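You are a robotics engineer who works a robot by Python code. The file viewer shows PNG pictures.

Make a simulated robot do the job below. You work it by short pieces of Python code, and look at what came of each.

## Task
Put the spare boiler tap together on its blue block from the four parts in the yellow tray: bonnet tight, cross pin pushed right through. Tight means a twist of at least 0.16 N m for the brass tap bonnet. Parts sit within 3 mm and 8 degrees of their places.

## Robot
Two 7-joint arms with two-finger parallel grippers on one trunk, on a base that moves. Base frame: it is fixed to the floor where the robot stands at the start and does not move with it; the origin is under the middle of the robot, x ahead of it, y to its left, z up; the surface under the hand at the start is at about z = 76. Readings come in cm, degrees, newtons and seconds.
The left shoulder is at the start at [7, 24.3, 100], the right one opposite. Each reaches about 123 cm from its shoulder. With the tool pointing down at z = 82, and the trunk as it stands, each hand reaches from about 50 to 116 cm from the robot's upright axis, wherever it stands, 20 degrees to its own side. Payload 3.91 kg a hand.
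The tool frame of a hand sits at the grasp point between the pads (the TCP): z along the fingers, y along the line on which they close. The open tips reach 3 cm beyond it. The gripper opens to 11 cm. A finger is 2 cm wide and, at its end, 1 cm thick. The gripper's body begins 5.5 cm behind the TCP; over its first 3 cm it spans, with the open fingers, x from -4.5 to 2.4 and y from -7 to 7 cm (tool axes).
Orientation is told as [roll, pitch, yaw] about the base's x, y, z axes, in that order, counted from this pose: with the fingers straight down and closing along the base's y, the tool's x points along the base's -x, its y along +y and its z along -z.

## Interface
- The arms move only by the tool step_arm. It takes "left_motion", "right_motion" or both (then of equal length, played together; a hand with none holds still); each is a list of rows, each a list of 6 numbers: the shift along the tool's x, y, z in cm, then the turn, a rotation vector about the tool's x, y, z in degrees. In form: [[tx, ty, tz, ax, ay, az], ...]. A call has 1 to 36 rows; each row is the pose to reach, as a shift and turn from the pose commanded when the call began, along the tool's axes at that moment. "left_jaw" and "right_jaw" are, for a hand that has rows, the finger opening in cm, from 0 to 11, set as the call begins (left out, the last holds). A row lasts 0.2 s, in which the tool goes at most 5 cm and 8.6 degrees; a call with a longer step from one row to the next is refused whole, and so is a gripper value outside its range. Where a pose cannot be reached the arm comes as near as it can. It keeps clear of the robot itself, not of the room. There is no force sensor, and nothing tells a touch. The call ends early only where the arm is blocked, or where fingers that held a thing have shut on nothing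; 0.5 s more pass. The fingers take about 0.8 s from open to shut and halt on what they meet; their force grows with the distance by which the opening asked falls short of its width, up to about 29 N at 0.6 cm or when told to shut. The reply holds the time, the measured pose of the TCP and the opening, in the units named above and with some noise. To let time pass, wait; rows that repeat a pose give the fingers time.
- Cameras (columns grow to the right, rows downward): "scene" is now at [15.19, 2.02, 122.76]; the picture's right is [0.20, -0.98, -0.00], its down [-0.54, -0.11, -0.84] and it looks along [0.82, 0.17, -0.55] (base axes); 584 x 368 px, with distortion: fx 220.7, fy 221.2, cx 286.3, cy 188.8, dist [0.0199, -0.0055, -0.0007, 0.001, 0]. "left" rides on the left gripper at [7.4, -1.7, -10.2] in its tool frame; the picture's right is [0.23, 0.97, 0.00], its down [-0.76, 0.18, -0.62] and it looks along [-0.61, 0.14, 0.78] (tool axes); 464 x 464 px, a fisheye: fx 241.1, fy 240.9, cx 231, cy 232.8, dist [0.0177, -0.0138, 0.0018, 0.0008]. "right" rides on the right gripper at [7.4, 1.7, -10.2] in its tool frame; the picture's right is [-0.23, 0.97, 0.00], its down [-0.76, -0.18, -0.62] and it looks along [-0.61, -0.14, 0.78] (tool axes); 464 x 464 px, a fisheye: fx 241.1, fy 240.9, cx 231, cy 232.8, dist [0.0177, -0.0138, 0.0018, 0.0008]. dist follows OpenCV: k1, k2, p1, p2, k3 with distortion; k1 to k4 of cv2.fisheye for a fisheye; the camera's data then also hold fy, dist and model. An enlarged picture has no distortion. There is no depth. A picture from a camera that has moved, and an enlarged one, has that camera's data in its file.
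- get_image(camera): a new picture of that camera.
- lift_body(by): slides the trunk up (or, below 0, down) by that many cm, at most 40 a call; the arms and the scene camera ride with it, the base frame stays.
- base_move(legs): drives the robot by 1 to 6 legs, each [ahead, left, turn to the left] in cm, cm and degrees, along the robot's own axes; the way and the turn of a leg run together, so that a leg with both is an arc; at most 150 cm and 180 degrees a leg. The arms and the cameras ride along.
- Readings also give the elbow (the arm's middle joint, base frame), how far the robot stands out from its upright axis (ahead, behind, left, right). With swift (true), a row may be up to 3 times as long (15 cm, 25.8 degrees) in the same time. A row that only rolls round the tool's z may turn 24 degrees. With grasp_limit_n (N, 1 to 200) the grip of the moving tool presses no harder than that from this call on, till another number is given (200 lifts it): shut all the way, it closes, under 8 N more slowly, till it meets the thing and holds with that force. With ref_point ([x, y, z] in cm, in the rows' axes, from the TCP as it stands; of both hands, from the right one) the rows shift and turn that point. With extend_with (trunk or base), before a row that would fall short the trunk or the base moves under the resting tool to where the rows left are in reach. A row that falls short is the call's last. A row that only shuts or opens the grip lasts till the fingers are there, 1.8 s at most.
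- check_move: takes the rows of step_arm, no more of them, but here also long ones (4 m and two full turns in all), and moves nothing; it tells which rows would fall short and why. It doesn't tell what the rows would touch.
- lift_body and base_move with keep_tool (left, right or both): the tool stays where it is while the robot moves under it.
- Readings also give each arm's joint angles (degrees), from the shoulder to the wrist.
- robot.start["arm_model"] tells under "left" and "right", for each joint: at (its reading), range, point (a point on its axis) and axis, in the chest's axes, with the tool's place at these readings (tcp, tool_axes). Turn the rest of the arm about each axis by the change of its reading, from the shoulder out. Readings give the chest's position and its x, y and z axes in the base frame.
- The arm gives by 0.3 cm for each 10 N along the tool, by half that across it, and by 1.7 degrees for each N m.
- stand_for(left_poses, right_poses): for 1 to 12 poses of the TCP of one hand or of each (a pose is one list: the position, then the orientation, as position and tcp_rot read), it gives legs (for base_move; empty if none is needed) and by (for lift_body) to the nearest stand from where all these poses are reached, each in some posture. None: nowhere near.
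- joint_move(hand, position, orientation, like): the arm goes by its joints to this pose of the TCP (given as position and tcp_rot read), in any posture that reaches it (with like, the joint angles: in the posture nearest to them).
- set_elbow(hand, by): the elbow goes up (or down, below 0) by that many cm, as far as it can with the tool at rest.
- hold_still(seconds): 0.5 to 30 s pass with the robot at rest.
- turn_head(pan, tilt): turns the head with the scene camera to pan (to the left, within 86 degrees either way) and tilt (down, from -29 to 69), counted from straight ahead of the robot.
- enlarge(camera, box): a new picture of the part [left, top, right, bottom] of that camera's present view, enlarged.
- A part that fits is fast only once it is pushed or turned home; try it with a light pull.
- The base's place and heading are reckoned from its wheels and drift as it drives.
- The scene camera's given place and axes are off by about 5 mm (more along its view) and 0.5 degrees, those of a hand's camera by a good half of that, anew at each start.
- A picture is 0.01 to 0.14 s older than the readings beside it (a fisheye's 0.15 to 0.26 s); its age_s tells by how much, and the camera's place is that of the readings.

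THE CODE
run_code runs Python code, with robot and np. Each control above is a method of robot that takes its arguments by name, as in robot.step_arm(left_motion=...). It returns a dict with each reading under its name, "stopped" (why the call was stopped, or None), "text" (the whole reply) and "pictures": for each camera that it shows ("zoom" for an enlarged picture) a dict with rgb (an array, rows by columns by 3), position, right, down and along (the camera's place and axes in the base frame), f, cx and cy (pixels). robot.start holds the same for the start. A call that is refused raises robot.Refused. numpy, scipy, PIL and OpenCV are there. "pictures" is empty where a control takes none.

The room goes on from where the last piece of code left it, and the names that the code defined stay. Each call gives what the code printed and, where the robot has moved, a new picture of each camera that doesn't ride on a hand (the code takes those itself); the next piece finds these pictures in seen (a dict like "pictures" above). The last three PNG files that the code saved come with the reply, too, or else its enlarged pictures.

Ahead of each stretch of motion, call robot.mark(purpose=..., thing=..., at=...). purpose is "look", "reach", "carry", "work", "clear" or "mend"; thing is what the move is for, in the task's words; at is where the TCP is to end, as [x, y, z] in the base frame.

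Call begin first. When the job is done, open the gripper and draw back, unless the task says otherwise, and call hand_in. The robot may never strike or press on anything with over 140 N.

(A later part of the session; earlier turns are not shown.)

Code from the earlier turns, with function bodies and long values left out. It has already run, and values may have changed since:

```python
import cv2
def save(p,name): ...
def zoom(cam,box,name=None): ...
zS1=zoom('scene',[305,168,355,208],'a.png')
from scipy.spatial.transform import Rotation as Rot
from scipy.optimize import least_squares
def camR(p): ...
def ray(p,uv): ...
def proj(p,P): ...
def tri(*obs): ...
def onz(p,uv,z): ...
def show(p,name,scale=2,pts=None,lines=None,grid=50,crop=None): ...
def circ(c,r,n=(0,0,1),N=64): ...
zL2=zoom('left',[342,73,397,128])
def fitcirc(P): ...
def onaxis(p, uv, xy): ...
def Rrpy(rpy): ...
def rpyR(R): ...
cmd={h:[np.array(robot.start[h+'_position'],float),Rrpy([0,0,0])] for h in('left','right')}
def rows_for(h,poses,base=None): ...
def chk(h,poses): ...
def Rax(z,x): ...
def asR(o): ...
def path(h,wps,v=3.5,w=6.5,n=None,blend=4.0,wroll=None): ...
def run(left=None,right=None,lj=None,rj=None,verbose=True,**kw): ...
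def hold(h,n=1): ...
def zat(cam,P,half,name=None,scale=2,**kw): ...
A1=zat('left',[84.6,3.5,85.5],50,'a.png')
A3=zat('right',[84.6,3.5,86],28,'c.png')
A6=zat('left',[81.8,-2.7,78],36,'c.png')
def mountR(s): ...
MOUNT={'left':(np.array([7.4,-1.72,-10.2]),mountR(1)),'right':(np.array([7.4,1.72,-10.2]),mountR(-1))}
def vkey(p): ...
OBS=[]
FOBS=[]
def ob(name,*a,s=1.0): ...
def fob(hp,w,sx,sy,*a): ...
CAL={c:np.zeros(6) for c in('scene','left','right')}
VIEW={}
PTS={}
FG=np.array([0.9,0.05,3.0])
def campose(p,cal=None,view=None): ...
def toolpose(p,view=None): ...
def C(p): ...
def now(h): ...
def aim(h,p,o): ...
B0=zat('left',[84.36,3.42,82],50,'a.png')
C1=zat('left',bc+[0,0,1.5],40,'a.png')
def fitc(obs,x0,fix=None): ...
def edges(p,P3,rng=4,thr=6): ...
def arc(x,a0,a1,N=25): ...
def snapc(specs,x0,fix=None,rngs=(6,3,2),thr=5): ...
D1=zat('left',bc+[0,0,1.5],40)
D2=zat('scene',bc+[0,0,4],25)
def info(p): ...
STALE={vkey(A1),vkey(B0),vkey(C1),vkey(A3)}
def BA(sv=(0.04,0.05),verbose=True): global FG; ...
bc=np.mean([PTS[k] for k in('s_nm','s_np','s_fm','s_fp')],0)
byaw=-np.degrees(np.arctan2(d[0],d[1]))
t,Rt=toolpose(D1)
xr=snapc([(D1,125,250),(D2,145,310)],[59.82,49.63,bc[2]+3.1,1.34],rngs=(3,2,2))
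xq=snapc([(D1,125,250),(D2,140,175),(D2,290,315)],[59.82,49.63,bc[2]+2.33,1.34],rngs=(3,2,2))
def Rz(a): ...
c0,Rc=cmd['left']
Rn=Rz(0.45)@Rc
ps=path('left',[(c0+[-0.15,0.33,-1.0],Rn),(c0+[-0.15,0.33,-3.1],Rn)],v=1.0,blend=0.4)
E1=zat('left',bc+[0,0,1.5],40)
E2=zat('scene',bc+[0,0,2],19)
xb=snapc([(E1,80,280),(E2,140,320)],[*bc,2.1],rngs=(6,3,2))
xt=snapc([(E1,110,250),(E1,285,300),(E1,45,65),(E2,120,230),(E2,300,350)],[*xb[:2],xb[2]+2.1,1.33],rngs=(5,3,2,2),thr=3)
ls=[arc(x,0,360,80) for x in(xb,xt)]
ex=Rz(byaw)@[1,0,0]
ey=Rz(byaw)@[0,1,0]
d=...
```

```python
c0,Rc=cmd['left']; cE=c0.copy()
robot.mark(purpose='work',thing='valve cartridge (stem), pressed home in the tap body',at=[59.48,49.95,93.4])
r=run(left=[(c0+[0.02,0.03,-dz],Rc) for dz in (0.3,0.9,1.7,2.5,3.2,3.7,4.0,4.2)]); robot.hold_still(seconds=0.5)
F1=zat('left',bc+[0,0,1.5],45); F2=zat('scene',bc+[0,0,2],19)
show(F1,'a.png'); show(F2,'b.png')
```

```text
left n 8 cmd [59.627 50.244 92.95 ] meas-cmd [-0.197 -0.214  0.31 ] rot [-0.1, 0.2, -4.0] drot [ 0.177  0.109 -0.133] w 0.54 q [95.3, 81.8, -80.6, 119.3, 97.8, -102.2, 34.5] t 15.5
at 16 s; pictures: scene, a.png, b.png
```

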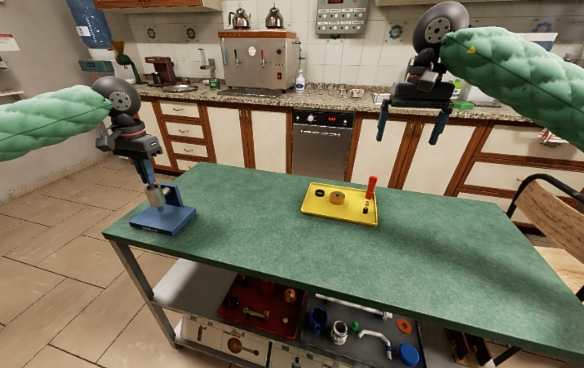

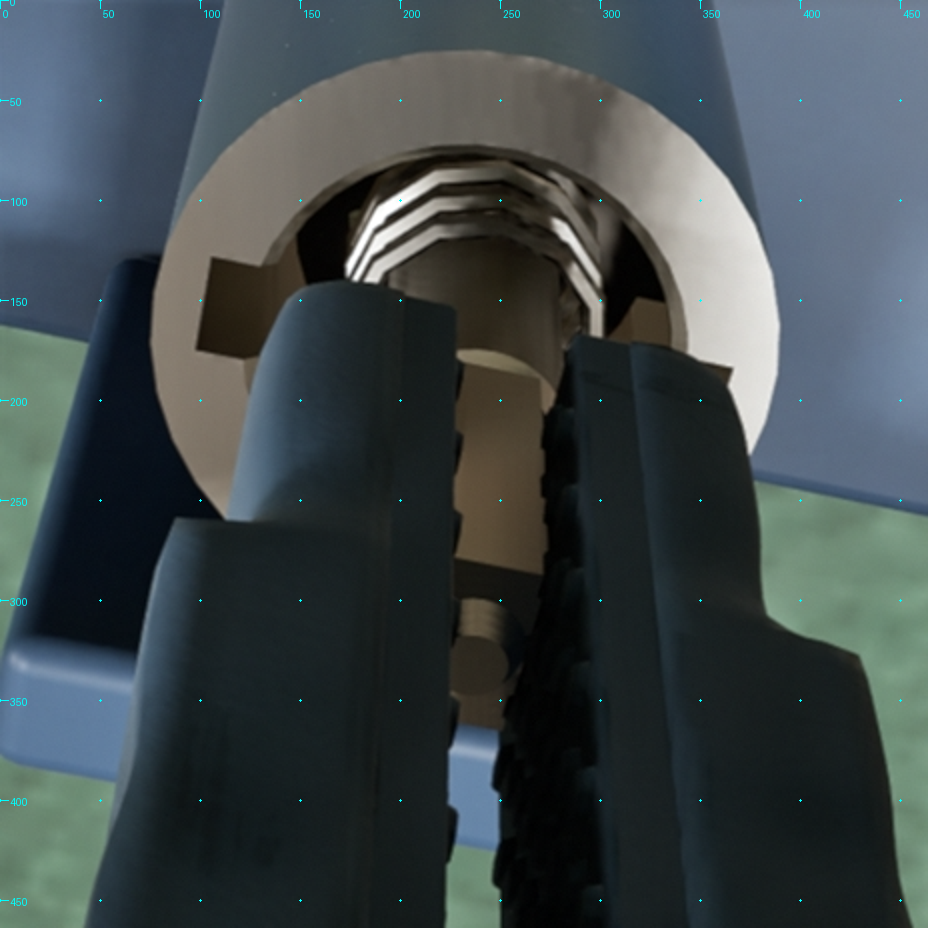

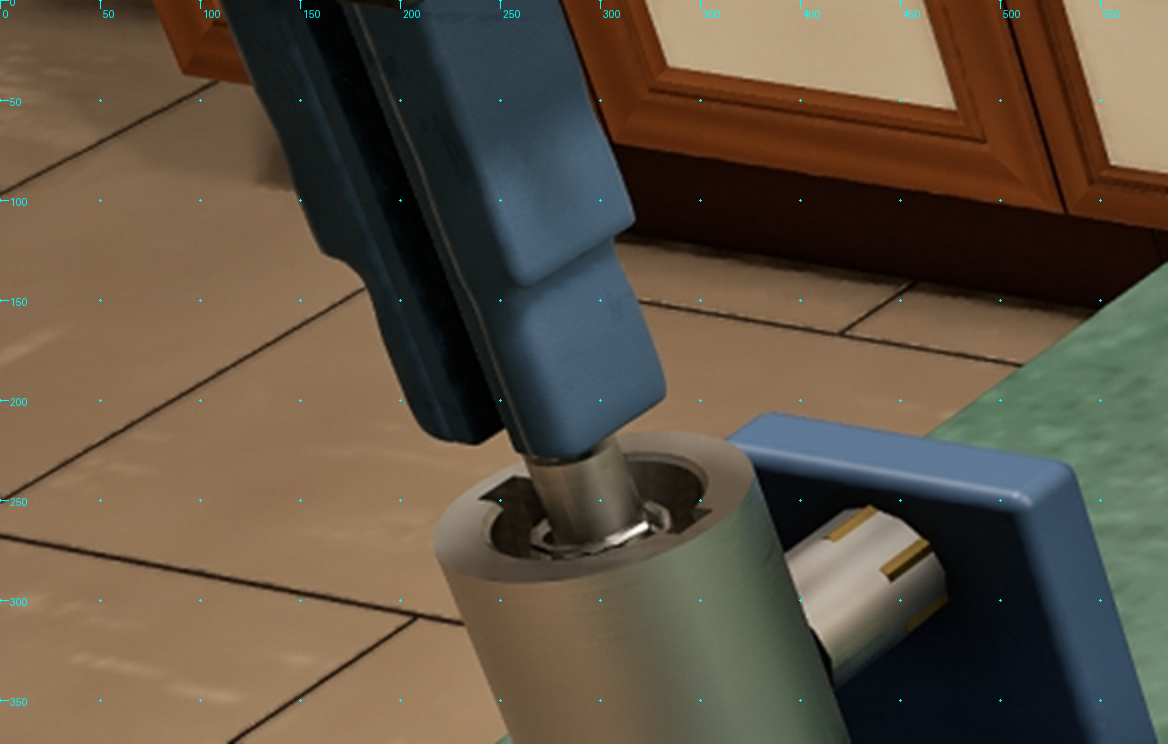

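```python
def onax(p,uv,xy):
    o,d=ray(C(p),uv); t=((np.array(xy)[:2]-o[:2])@d[:2])/(d[:2]@d[:2]); X=o+t*d
    n=np.array([-d[1],d[0]]);n/=np.linalg.norm(n); return np.array([X[2],(X[:2]-np.array(xy)[:2])@n])
def match(p,uv,q,uv2,h=14,sr=14):
    u,v=map(int,uv);a,b=map(int,uv2)
    T=p['rgb'][v-h:v+h+1,u-h:u+h+1]; I=q['rgb'][b-h-sr:b+h+sr+1,a-h-sr:a+h+sr+1]
    m=cv2.matchTemplate(I,T,cv2.TM_CCOEFF_NORMED); j,i=np.unravel_index(m.argmax(),m.shape)
    sp=lambda a,b,c:0.5*(a-c)/(a-2*b+c)
    di=sp(*m[j,i-1:i+2]) if 0<i<m.shape[1]-1 else 0; dj=sp(*m[j-1:j+2,i]) if 0<j<m.shape[0]-1 else 0
    return np.array([a-sr+i+di+uv[0]-u,b-sr+j+dj+uv[1]-v]),m.max()
xy=bc+[0.7,-1.3,0]
print(onax(E2,(288.5,69),xy),onax(F2,(333,198),xy))
xy=bc+[-0.42,-0.42,0]
print(onax(E2,(235,105),xy),onax(F2,(283,232),xy))
# hand cam: body centre relative to camera from rim with known radius
def relbody(p,guess):
    x=snapc([(p,95,275)],guess,fix={3:2.103},rngs=(12,6,3,2)); t,R=toolpose(p); return x[:3]-t
g=lambda p,uv:[*onz(C(p),uv,bc[2]),2.103]
print(relbody(D1,g(D1,(246,206)))); print(relbody(E1,g(E1,(243,180)))); print(relbody(F1,g(F1,(231,179))))
```

```text
[94.558 -0.014] [90.356  0.056]
[93.939  0.108] [89.781  0.134]
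  n 25 rms 0.0025 x [59.684 49.912 88.788  2.103]
[  0.057   0.295 -11.906]
  n 25 rms 0.0024 x [59.514 49.976 88.684  2.103]
[ 0.165 -0.03  -8.826]
  n 24 rms 0.0025 x [59.69  49.904 88.692  2.103]
[ 0.169 -0.081 -4.674]
at 16 s; pictures: none, as the robot has not moved
```

```python
c0,Rc=cmd['left']
r=run(left=[(c0+[0,-0.02,-dz],Rc) for dz in (0.25,0.5)]); robot.hold_still(seconds=0.5)
G1=zat('left',bc+[0,0,1.5],45); G2=zat('scene',bc+[0,0,2],19)
print(relbody(G1,g(G1,(231,172))))
uv,m=match(F2,(322,196),G2,(327,206)); print(uv,m,onax(F2,(322,196),bc+[.5,-1.2,0]),onax(G2,uv,bc+[.5,-1.2,0]))
print(match(F2,(510,248),G2,(510,248)))
show(G1,'a.png'); show(G2,'b.png')
```

```text
left n 2 cmd [59.627 50.224 92.45 ] meas-cmd [-0.227 -0.234  0.8  ] rot [0.1, 0.1, -4.1] drot [ 0.369 -0.005 -0.233] w 0.54 q [95.1, 81.8, -80.5, 119.4, 97.5, -102.1, 34.5] t 16.6
  n 24 rms 0.0027 x [59.689 49.903 88.695  2.103]
[ 0.169 -0.061 -4.658]
[324.334 197.498] 0.98392403 [90.539  0.089] [90.529  0.072]
(array([510.521, 249.253]), np.float32(0.99781287))
at 17 s; pictures: scene, a.png, b.png
```

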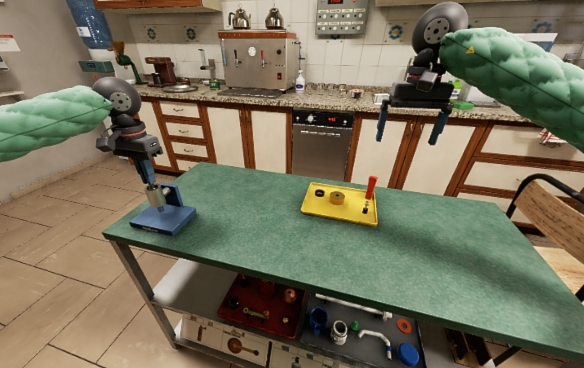

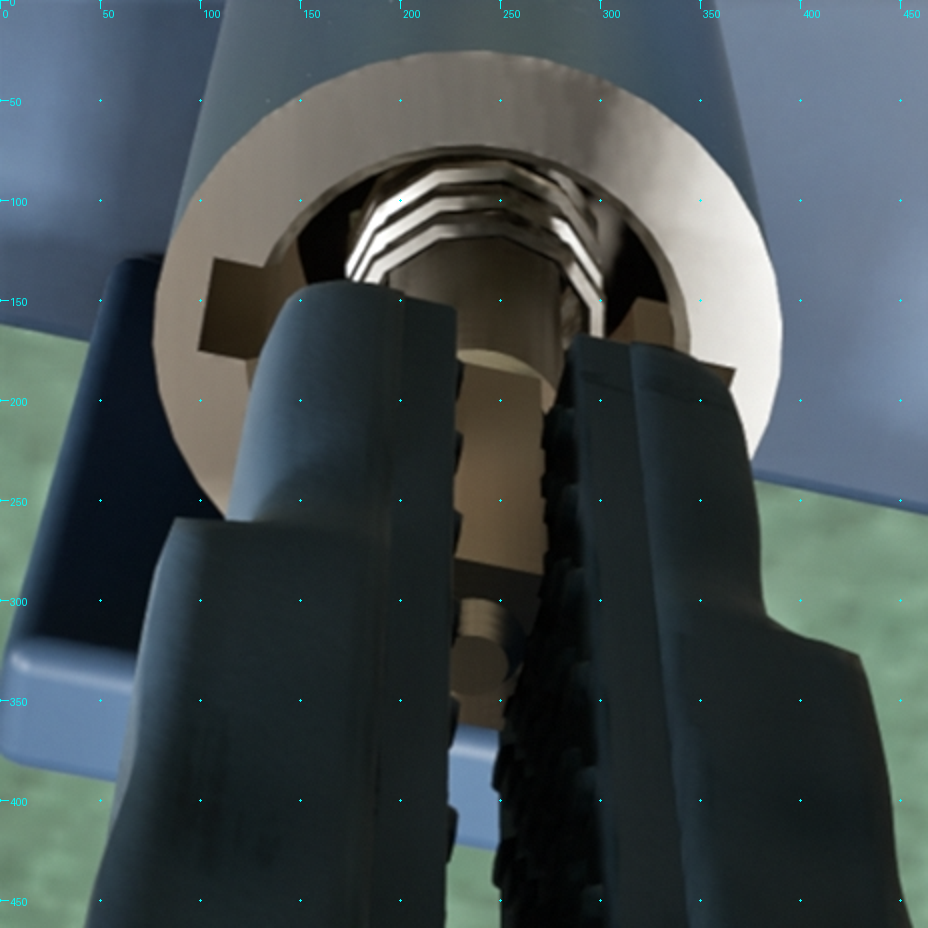

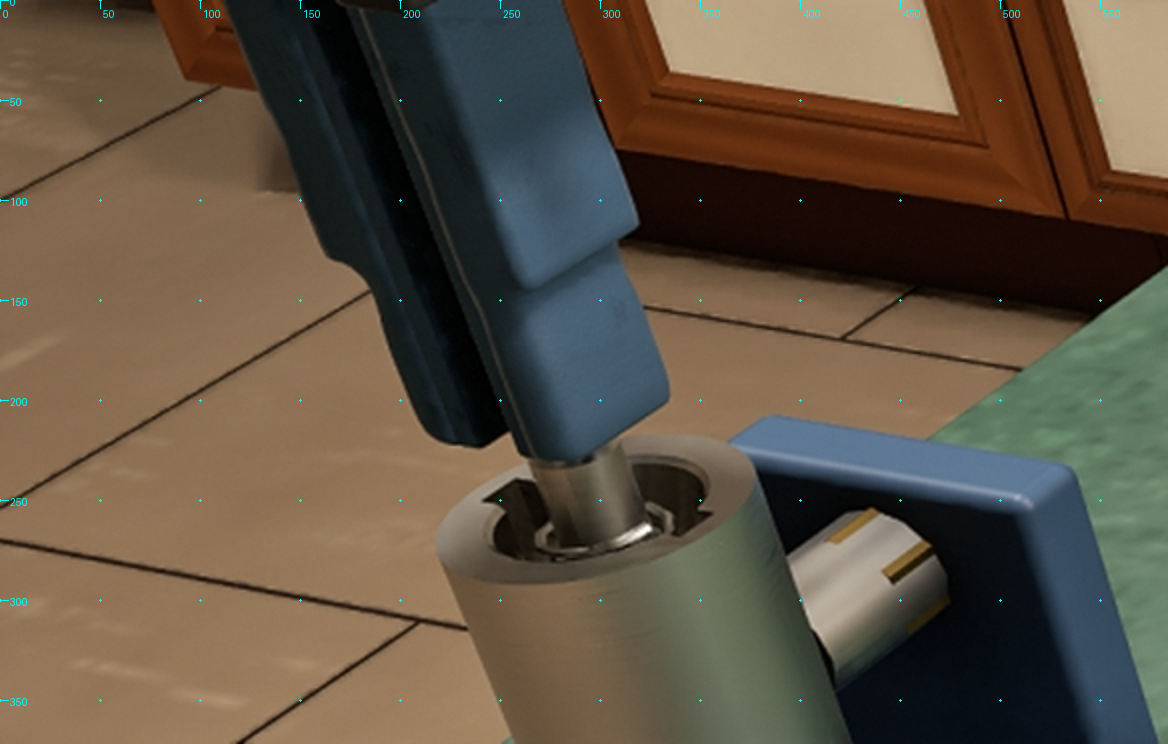

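```python
bp=PTS['bonnet']; print(bp)
vs=[(171,59.5),(126,85),(107.5,106),(86,157),(82,186),(89,245),(99,273),(130,325),(151,346),(327,369),(344,354),(369.5,312),(376,287),(378,231),(372,202),(347.5,144),(329,118),(281,77),(255,64),(199,55)]
P=np.array([onz(C(A6),uv,bp[2])-bp for uv in vs])
for a in P: print(round(np.degrees(np.arctan2(a[1],a[0])),1),round(np.hypot(*a[:2]),3),end=' | ')
print()
x=snapc([(A6,0,360)],[*bp,0.67],fix={2:bp[2]},rngs=(3,2))
print([onax(zS1,uv,bp) for uv in[(283.5,297),(424,312)]])
r=chk('left',[(cmd['left'][0]+[0,0,6],[0,0,-4]),([70,25,97],[0,0,45]),([81.5,-2.9,86],[0,0,95]),([81.5,-2.9,79.7],[0,0,95]),([81.5,-2.9,88],[0,0,95]),([59.7,49.9,98],[0,0,125]),([59.7,49.9,91],[0,0,125]),([59.7,49.9,91],[0,0,0]),([59.7,49.9,91],[0,0,-100]),([59.7,49.9,91],[0,0,-200])])
```

```text
[81.487 -2.903 78.768]
-157.3 2.636 | -137.5 2.635 | -127.0 2.64 | -107.0 2.646 | -96.8 2.656 | -76.8 2.661 | -66.9 2.659 | -46.3 2.672 | -35.8 2.657 | 42.7 2.675 | 52.5 2.678 | 72.5 2.674 | 82.3 2.66 | 102.2 2.654 | 112.1 2.643 | 132.3 2.648 | 142.3 2.65 | 162.5 2.644 | 172.1 2.646 | -167.8 2.635 | 
  n 25 rms 0.0036 x [81.504 -2.908 78.768  0.666]
[array([76.249,  2.596]), array([76.594, -2.659])]
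left hand would fall short: row 10 (row 10: joint 7 at its end (1 is at the shoulder); short by 0.0 cm and 25.0 degrees; another posture of the arm reaches the last pose; with extend_with the robot looks for a place from which the rows are in reach)
at 17 s; pictures: scene
```

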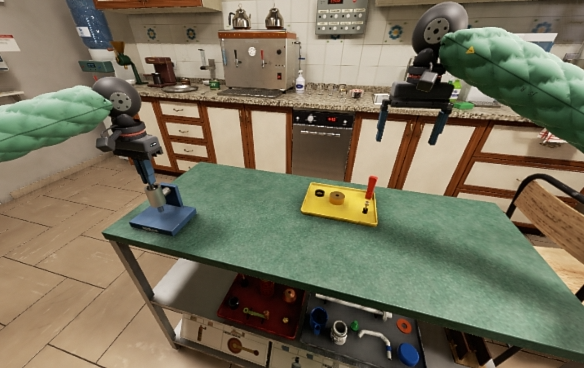

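```python
c0,Rc=cmd['left']; CART_CMD=(c0+[0,0,0.5],Rc.copy())
robot.mark(purpose='clear',thing='valve cartridge (stem)',at=[59.5,50,97.5])
r=run(left=[(c0+[0,0,0.45],Rc),(c0+[0,0,0.5],Rc),(c0+[0,0,0.5],Rc)],lj=7.5)
OFF=np.array([0.12,0.25,-0.42])
robot.mark(purpose='reach',thing='brass tap bonnet',at=[81.5,-2.9,84.0])
c0,Rc=cmd['left']; tg=np.array([81.5,-2.91,84.0])+OFF
dRl=Rc@Rrpy([0,0,-4.0]).T; print(Rot.from_matrix(dRl).as_rotvec(degrees=True))
Rb=Rz(96.6)@Rc
r=run(left=path('left',[(c0+[0,0,6],Rc),(tg+[-1,3,5],Rz(90)@Rc),(tg,Rb)],v=3.8,w=7.5,blend=3.0)); robot.hold_still(seconds=0.5)
H1=zat('left',bp,85,'a.png'); H2=zat('scene',bp+[0,0,1.5],19,'b.png'); H3=zat('right',bp+[0,0,1.5],35,'c.png'); print(toolpose(H1)[0],rpyR(toolpose(H1)[1]))
```

```text
left n 3 cmd [59.627 50.224 92.95 ] meas-cmd [-0.147 -0.244  0.19 ] rot [-0.3, 0.3, -4.0] drot [-0.016  0.222 -0.133] w 7.55 q [95.0, 81.8, -80.4, 119.3, 97.9, -102.1, 34.4] t 18.3
[-0.263  0.098  0.133]
left n 20 cmd [81.62 -2.66 83.58] meas-cmd [-0.06 -0.31  0.16] rot [-0.3, -0.2, 92.6] drot [ 0.281 -0.018 -0.133] w 7.55 q [94.0, 23.1, -91.5, 91.1, 92.6, -89.7, 160.7] t 23.5
[81.421 -2.921 83.695] [-0.302 -0.263 92.731]
at 24 s; pictures: scene, a.png, b.png, c.png
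```

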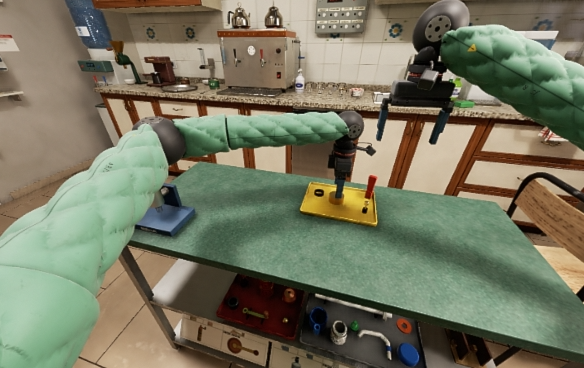

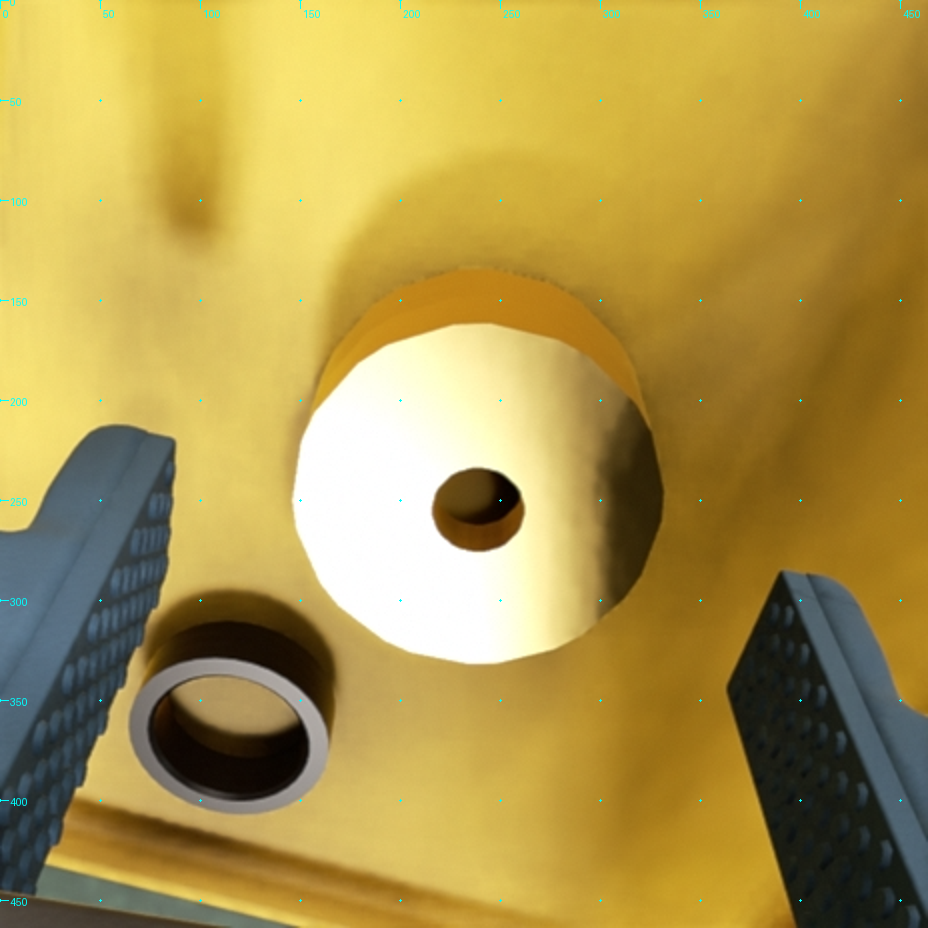

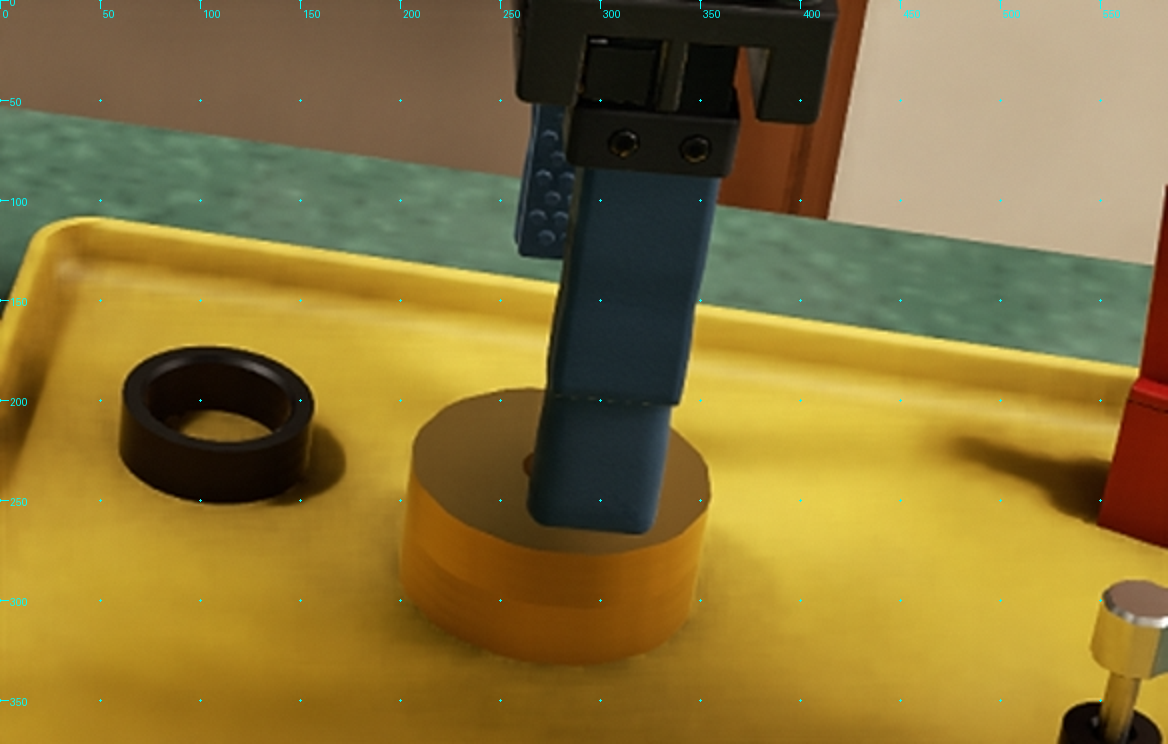

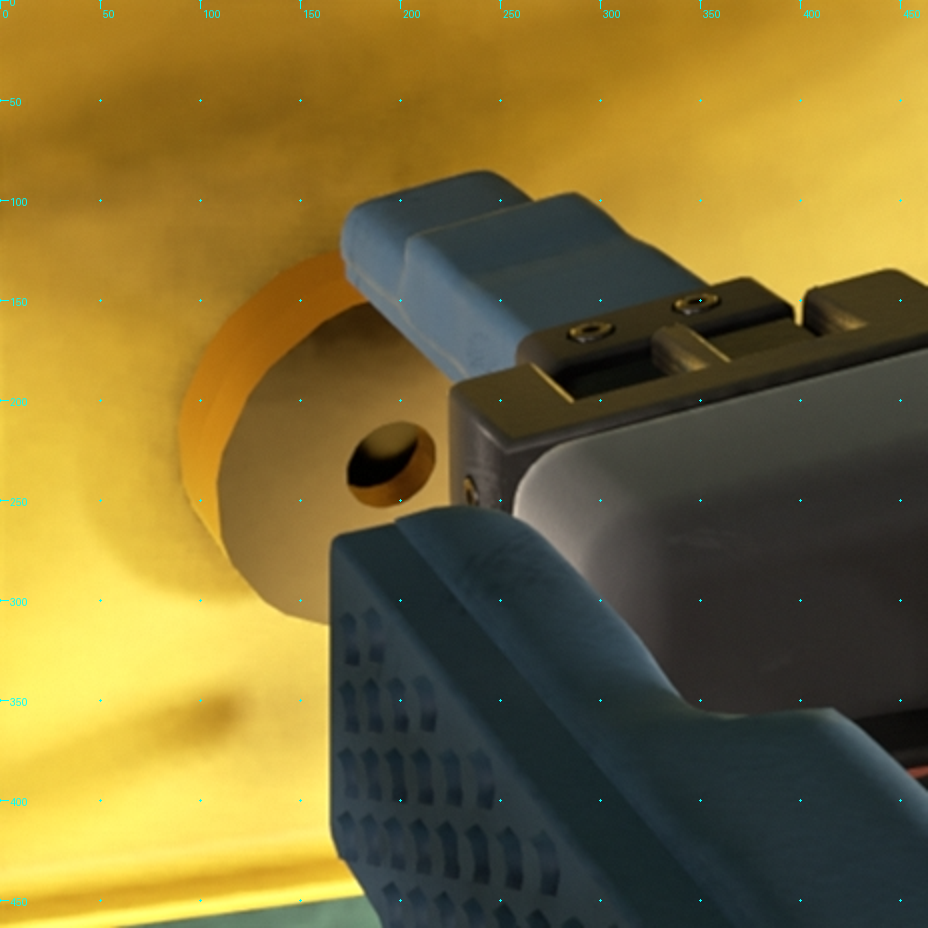

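```python
ob('bonnet',(H1,(239,254.3)),(H3,(195.5,231.7)))
fob(H1,7.55,1,-1,(H1,(87.5,219.5))); fob(H1,7.55,1,1,(H1,(391,285))); fob(H1,7.55,-1,1,(H1,(363,344.5)))
H4=zat('left',[85.5,-13.8,78],55,'a.png'); H5=zat('left',PTS['pin'],40,'b.png')
```

```text
at 24 s; pictures: a.png, b.png
```

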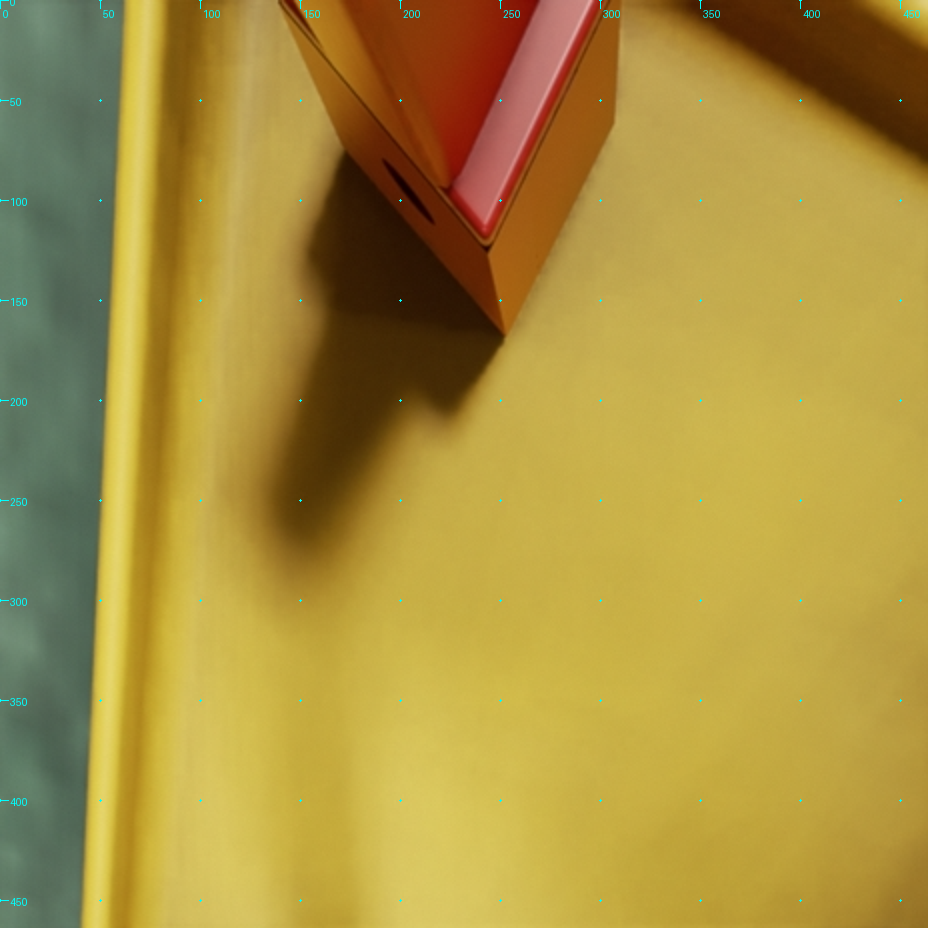

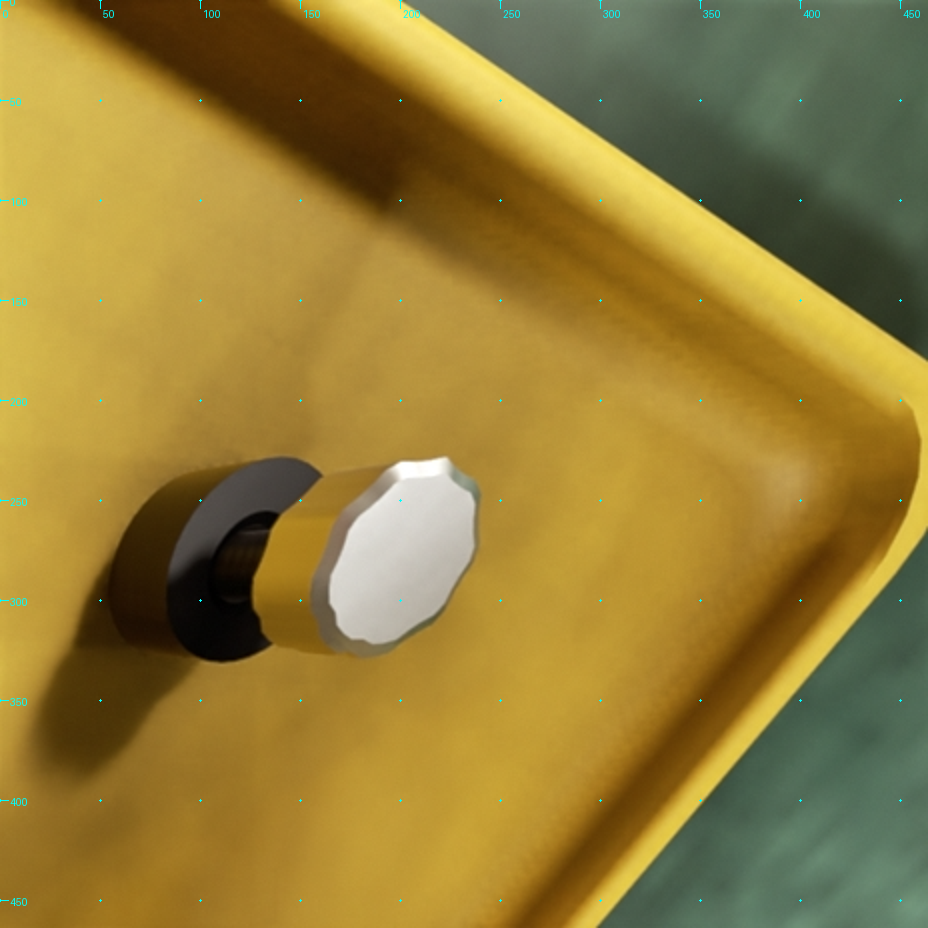

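```python
ob('pin',(H5,(201,279)),s=1.5); ob('l_bnp',(H4,(252.5,168))); ob('l_bnm',(H4,(307.5,61))); ob('l_bfp',(H4,(172.5,74.5)),s=1.5); ob('l_holep',(H4,(204,95.3))); ob('l_tnp',(H4,(243.5,125)),s=1.5)
ob('l_bnp',(H2,(549,262)))
s=BA(sv=(0.09,0.08))
t,Rt=toolpose(H1); bp=PTS['bonnet']; print(t,rpyR(Rt),bp,bp-t,VIEW[vkey(H1)],'cmd-real',cmd['left'][0]-t)
for k in('pin','l_bnm','l_bnp','l_bfp','l_holep','l_holem','l_tnp','s_nm'):print(k,PTS[k])
x=snapc([(H1,0,360)],[*bp,2.63],fix={2:bp[2]},rngs=(3,2))
```

```text
cost 20.1 FG [0.966 0.08  2.997] ('scene', array([ 0.184, -0.022,  0.172,  0.244,  0.063, -0.067])) ('left', array([-0.008, -0.035,  0.534,  0.043, -0.094, -0.057])) ('right', array([ 0.104,  0.221,  0.075,  0.429, -0.195,  0.04 ]))
[81.48  -2.932 83.763] [-0.318 -0.27  92.742] [81.397 -2.832 78.746] [-0.083  0.1   -5.017] [ 0.058 -0.012  0.067  0.008 -0.015  0.01 ] cmd-real [ 0.14   0.272 -0.183]
pin [ 76.609 -12.074  80.647]
l_bnm [ 84.394 -14.622  76.345]
l_bnp [ 85.156 -12.845  76.339]
l_bfp [ 87.13  -13.675  76.331]
l_holep [ 86.162 -13.277  77.806]
l_holem [ 85.415 -15.076  77.841]
l_tnp [ 85.161 -12.859  79.113]
s_nm [59.166 48.154 88.898]
  n 25 rms 0.015 x [81.412 -2.817 78.746  2.633]
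at 24 s; pictures: none, as the robot has not moved
```

```python
# re-base my record of the commanded pose on the fitted real pose
cmd['left']=[t.copy(),Rt.copy()]
tg=np.array([81.405,-2.825,79.76])
robot.mark(purpose='reach',thing='brass tap bonnet',at=tg.tolist())
r=run(left=path('left',[(tg,[0,0,92.6])],v=1.8))
r=run(left=hold('left',1),lj=0.0,grasp_limit_n=12)
I1=zat('left',bp,80,'a.png')
x=snapc([(I1,0,360)],[*bp,2.63],fix={3:2.633},rngs=(10,5,3,2)); t,Rt=toolpose(I1); print((x[:3]-t)@Rt,rpyR(Rt))
```

```text
left n 5 cmd [81.405 -2.825 79.76 ] meas-cmd [0.025 0.045 0.03 ] rot [0.0, 0.3, 92.7] drot [-0.3   -0.014  0.1  ] w 7.55 q [91.3, 23.4, -92.2, 91.3, 90.7, -87.8, 160.5] t 25.5
left n 1 cmd [81.405 -2.825 79.76 ] meas-cmd [-0.065  0.105  0.06 ] rot [0.3, 0.1, 92.7] drot [-0.114  0.295  0.1  ] w 5.13 q [91.3, 23.3, -92.1, 91.2, 90.9, -88.0, 160.5] t 27.2
  n 21 rms 0.0157 x [81.464 -2.822 78.714  2.633]
[ 0.086 -0.006  0.99 ] [ 0.324  0.124 92.677]
at 27 s; pictures: scene, a.png
```

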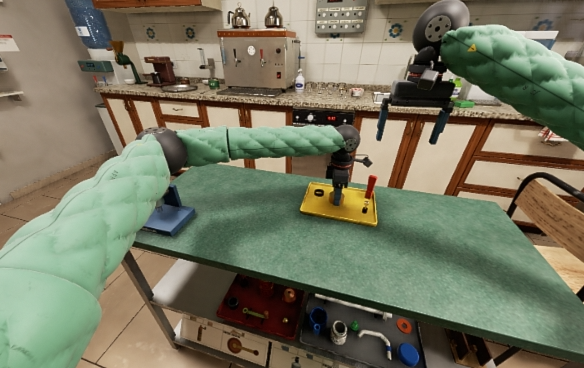

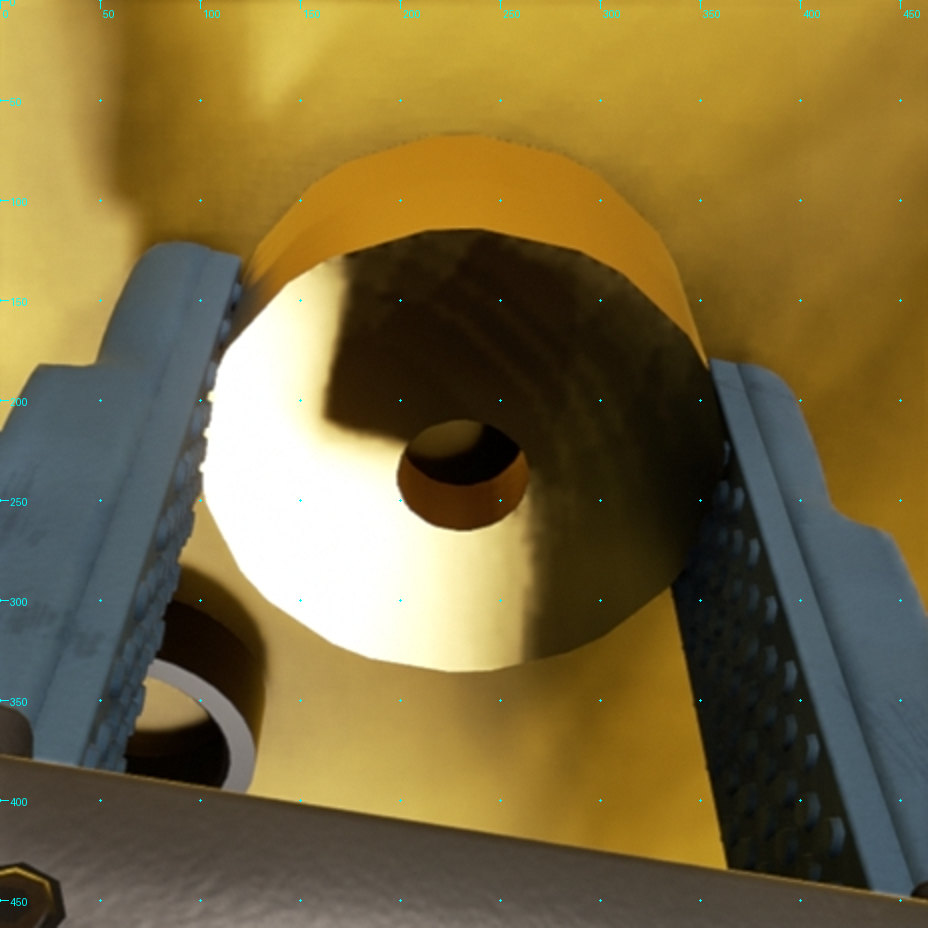

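```python
bc=np.mean([PTS[k] for k in('s_nm','s_np','s_fm','s_fp')],0); print(bc)
c0,Rc=cmd['left']; Rh=Rrpy([0,0,122])
tg=np.array([bc[0],bc[1],bc[2]+8.9])-Rh@[0.08,0,0]
robot.mark(purpose='carry',thing='brass tap bonnet to the tap body',at=tg.tolist())
r=run(left=path('left',[(c0+[0,0,6],Rc),(tg+[3,-6,0.8],[0,0,118]),(tg,Rh)],v=3.5,blend=3.0)); robot.hold_still(seconds=0.5)
J1=zat('left',bc+[0,0,4],95,'a.png'); J2=zat('scene',bc+[0,0,3.5],22,'b.png'); J3=zat('left',bc+Rh@[1,0,0],40,'c.png'); print(toolpose(J1)[0],rpyR(toolpose(J1)[1]))
```

```text
[59.622 49.888 88.903]
left n 21 cmd [59.58  49.956 97.803] meas-cmd [ 0.08   0.124 -0.353] rot [0.3, 0.1, 121.8] drot [-0.243  0.202 -0.2  ] w 5.13 q [102.1, 80.7, -83.1, 117.8, 100.7, -105.4, 160.6] t 32.6
[59.533 50.105 97.684] [  0.269   0.032 121.885]
at 33 s; pictures: scene, a.png, b.png, c.png
```

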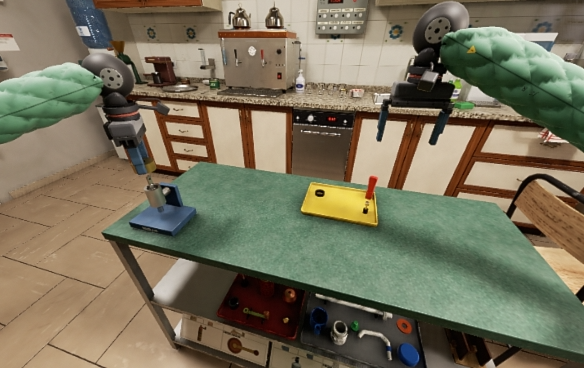

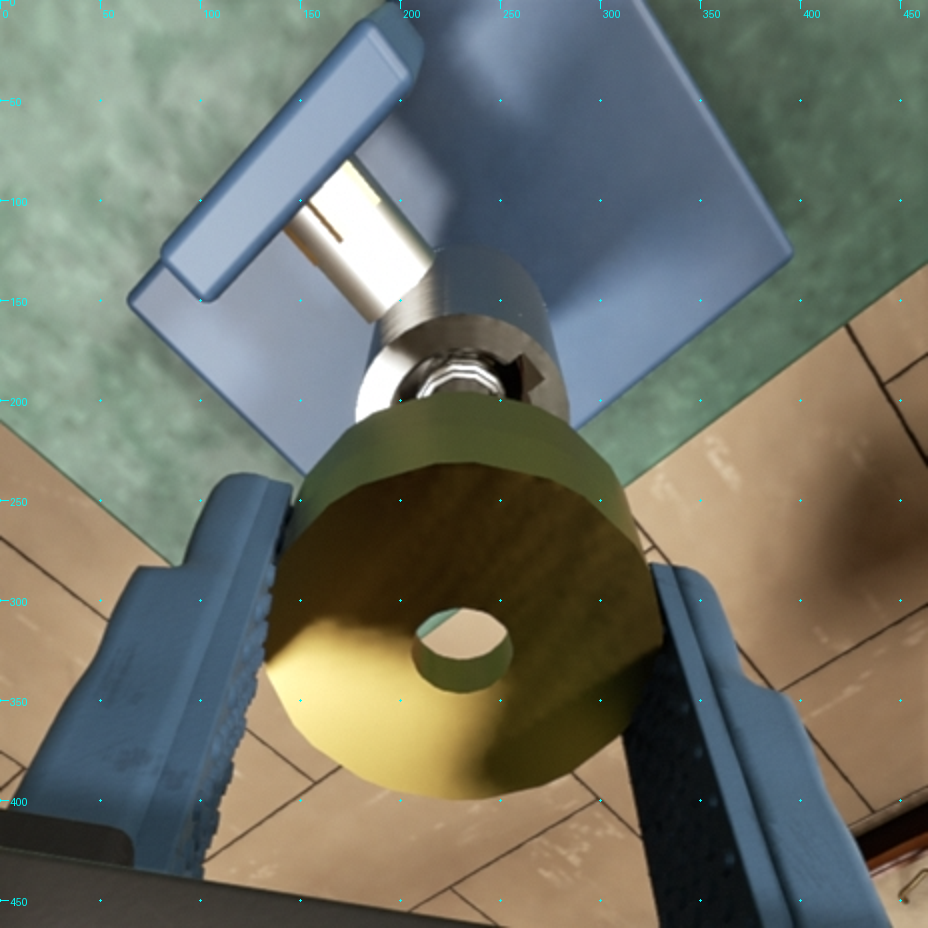

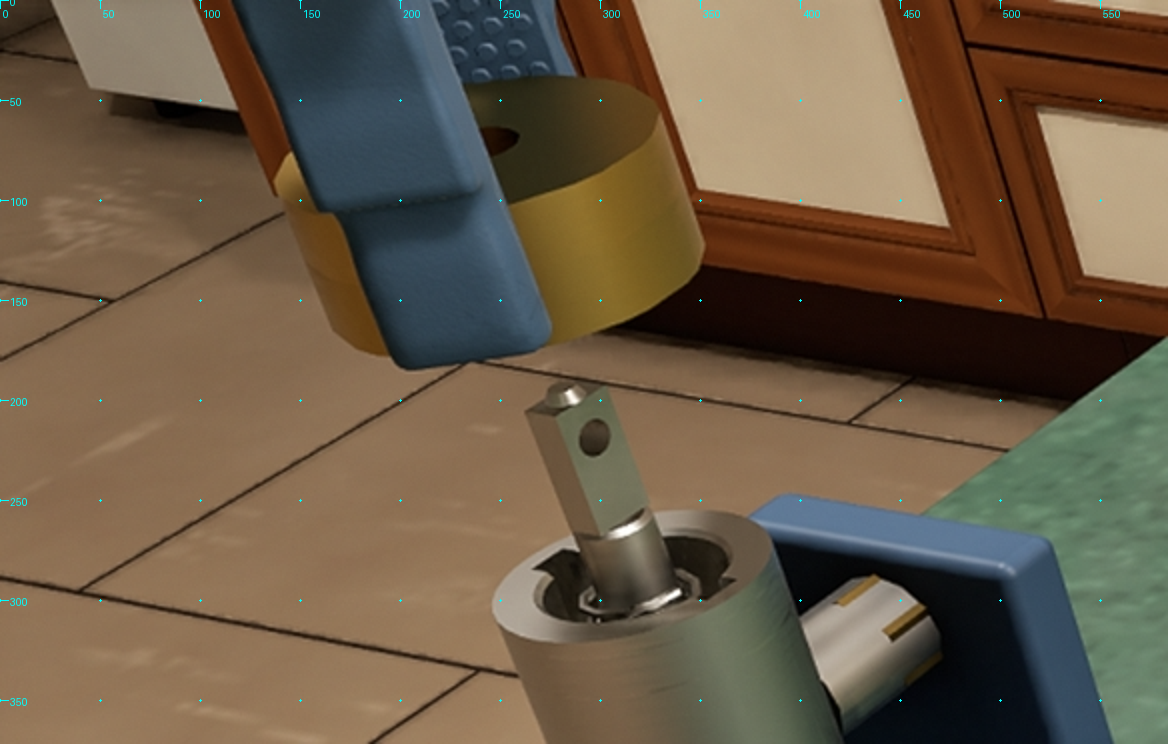

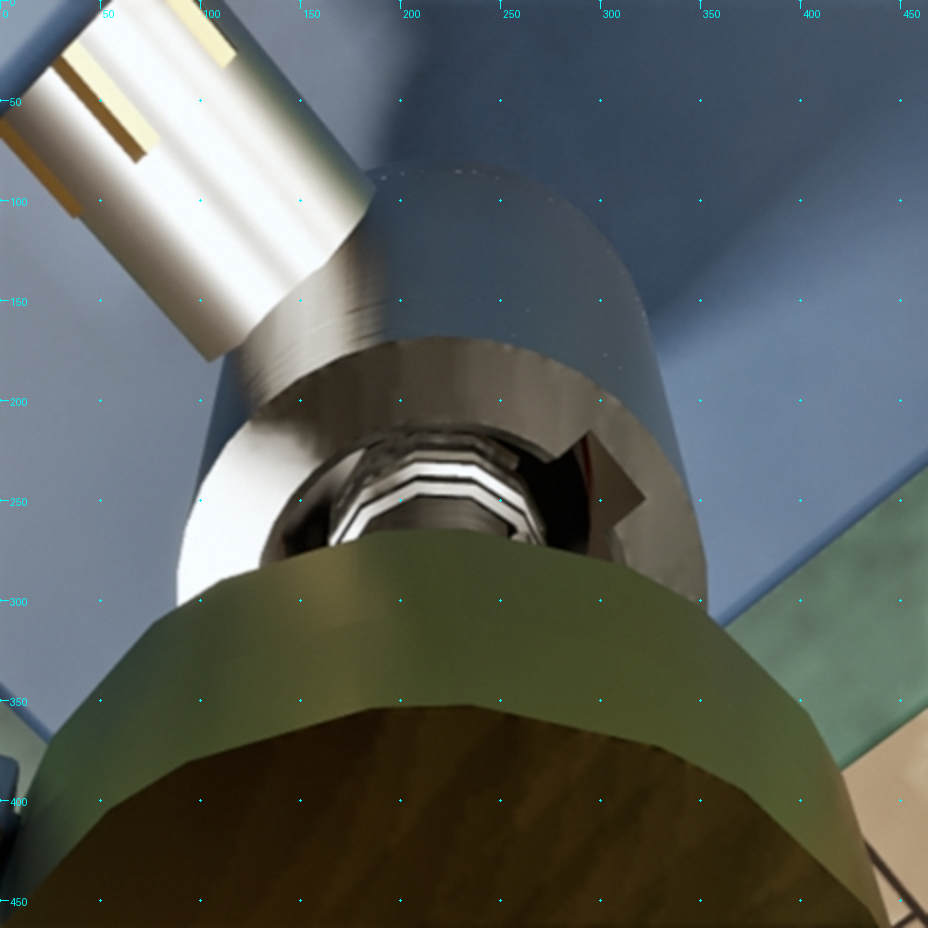

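```python
def localfit(circs,pts=(),rngs=(8,4,2,2),thr=3,sv={'left':(.15,.08),'right':(.15,.08),'scene':(.03,.03)},verbose=True):
    """circs: {name:(x0[4],sigma[4],[(pic,a0,a1)])}; pts: [(name,X0,sigma,[(pic,uv)])]. Solves view offsets too."""
    rep={}
    for x0,sg,sp in circs.values():
        for p,_,_ in sp: rep[vkey(p)]=p
    for _,_,_,o in pts:
        for p,_ in o: rep[vkey(p)]=p
    vk=list(rep); cn=list(circs); nv=len(vk); nc=len(cn)
    for k in vk: VIEW.setdefault(k,np.zeros(6))
    X0=np.concatenate([np.zeros(6*nv)]+[np.array(circs[n][0],float) for n in cn]+[np.array(q[1],float) for q in pts])
    SG=np.concatenate([np.repeat(sv[k[0]],3) for k in vk]+[np.ones(4)*circs[n][1] for n in cn]+[np.ones(3)*q[2] for q in pts])
    x=X0.copy(); x[:6*nv]=np.concatenate([VIEW[k] for k in vk])
    for rng in ([0] if pts else [])+list(rngs):
        E=[]
        if rng:
          for i,n in enumerate(cn):
            xc=x[6*nv+4*i:][:4]
            for p,a0,a1 in circs[n][2]:
                uv=np.array(edges(p,arc(xc,a0,a1,max(6,int(abs(a1-a0)/5))),rng,thr))
                if len(uv): E.append((i,vkey(p),np.c_[(uv-[p['cx'],p['cy']])/p['f'],np.ones(len(uv))]))
        def f(x):
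            view={k:x[6*j:6*j+6] for j,k in enumerate(vk)}; cp={k:campose(rep[k],None,view) for k in vk}; res=[]
            for i,k,d in E:
                xc=x[6*nv+4*i:][:4]; D=d@cp[k][1].T; X=cp[k][0]+D*((xc[2]-cp[k][0][2])/D[:,2])[:,None]
                res.append((np.linalg.norm(X[:,:2]-xc[:2],axis=1)-xc[3])/0.02)
            for j,(n,_,_,o) in enumerate(pts):
                for p,uv in o:
                    k=vkey(p); c=(x[6*nv+4*nc+3*j:][:3]-cp[k][0])@cp[k][1]; res.append((p['f']*c[:2]/c[2]+[p['cx'],p['cy']]-uv)/0.7)
            res.append((x-X0)/SG); return np.concatenate(res)
        s=least_squares(f,x,loss='soft_l1',f_scale=1.5); x=s.x
        for j,k in enumerate(vk): VIEW[k]=x[6*j:6*j+6]
    out={n:x[6*nv+4*i:][:4] for i,n in enumerate(cn)}; out.update({q[0]:x[6*nv+4*nc+3*j:][:3] for j,q in enumerate(pts)})
    if verbose:
        print('n',len(s.fun),'rms',np.sqrt(np.mean(s.fun**2)).round(2),'max',np.abs(s.fun).max().round(1))
        for k in vk: print('  view',k[0],VIEW[k])
        for n,v in out.items(): print('  ',n,v)
    return out
t,Rt=toolpose(J1); b0=t+Rt@[0.086,0,0.99]
o=localfit({'body':([*bc,2.1],[.005,.005,.005,.01],[(J3,-135,20),(J2,130,330)]),
 'top':([*b0,2.633],[1,1,1,.01],[(J1,0,360),(J2,240,400),(J2,120,150)]),
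 'hole':([*b0,.666],[1,1,1,.01],[(J1,0,360),(J2,270,380)]),
 'bot':([*(b0-[0,0,2.4]),2.633],[1,1,1,.01],[(J1,-120,5),(J2,255,315),(J2,145,185)])},
 pts=[('s_nm',PTS['s_nm'],.01,[(J3,(322.5,249))]),('s_fm',PTS['s_fm'],.01,[(J3,(295,215)),(J2,(369,289.5))]),('s_np',PTS['s_np'],.01,[(J2,(265.5,284))])])
ls=[arc(o[k],0,360,80) for k in('body','top','hole','bot')]
show(C(J1),'a.png',lines=ls); show(C(J2),'b.png',lines=ls)
t,Rt=toolpose(J1); print(t,rpyR(Rt),(o['top'][:3]-t)@Rt)
print('stem tip',onax(J2,(281,194),bc),'corners',onax(J2,(262.5,205),bc),onax(J2,(304,194),bc),'shoulder',onax(J2,(288,267),bc),onax(J2,(326,259),bc))
```

```text
n 341 rms 0.77 max 5.1
  view left [ 0.131 -0.103  0.1    0.088  0.164 -0.005]
  view scene [ 0.     0.014  0.007 -0.026 -0.023  0.01 ]
   body [59.622 49.891 88.904  2.104]
   top [59.679 49.944 96.811  2.639]
   hole [59.693 49.937 96.82   0.673]
   bot [59.684 49.931 94.397  2.611]
   s_nm [59.167 48.148 88.897]
   s_fm [59.842 48.099 88.898]
   s_np [59.406 51.67  88.904]
[59.635 50.018 97.808] [  0.362  -0.129 121.88 ] [ 0.088 -0.005  0.997]
stem tip [92.479  0.004] corners [92.268  0.606] [92.28  -0.611] shoulder [89.884  0.577] [89.8   -0.539]
at 33 s; pictures: a.png, b.png
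```

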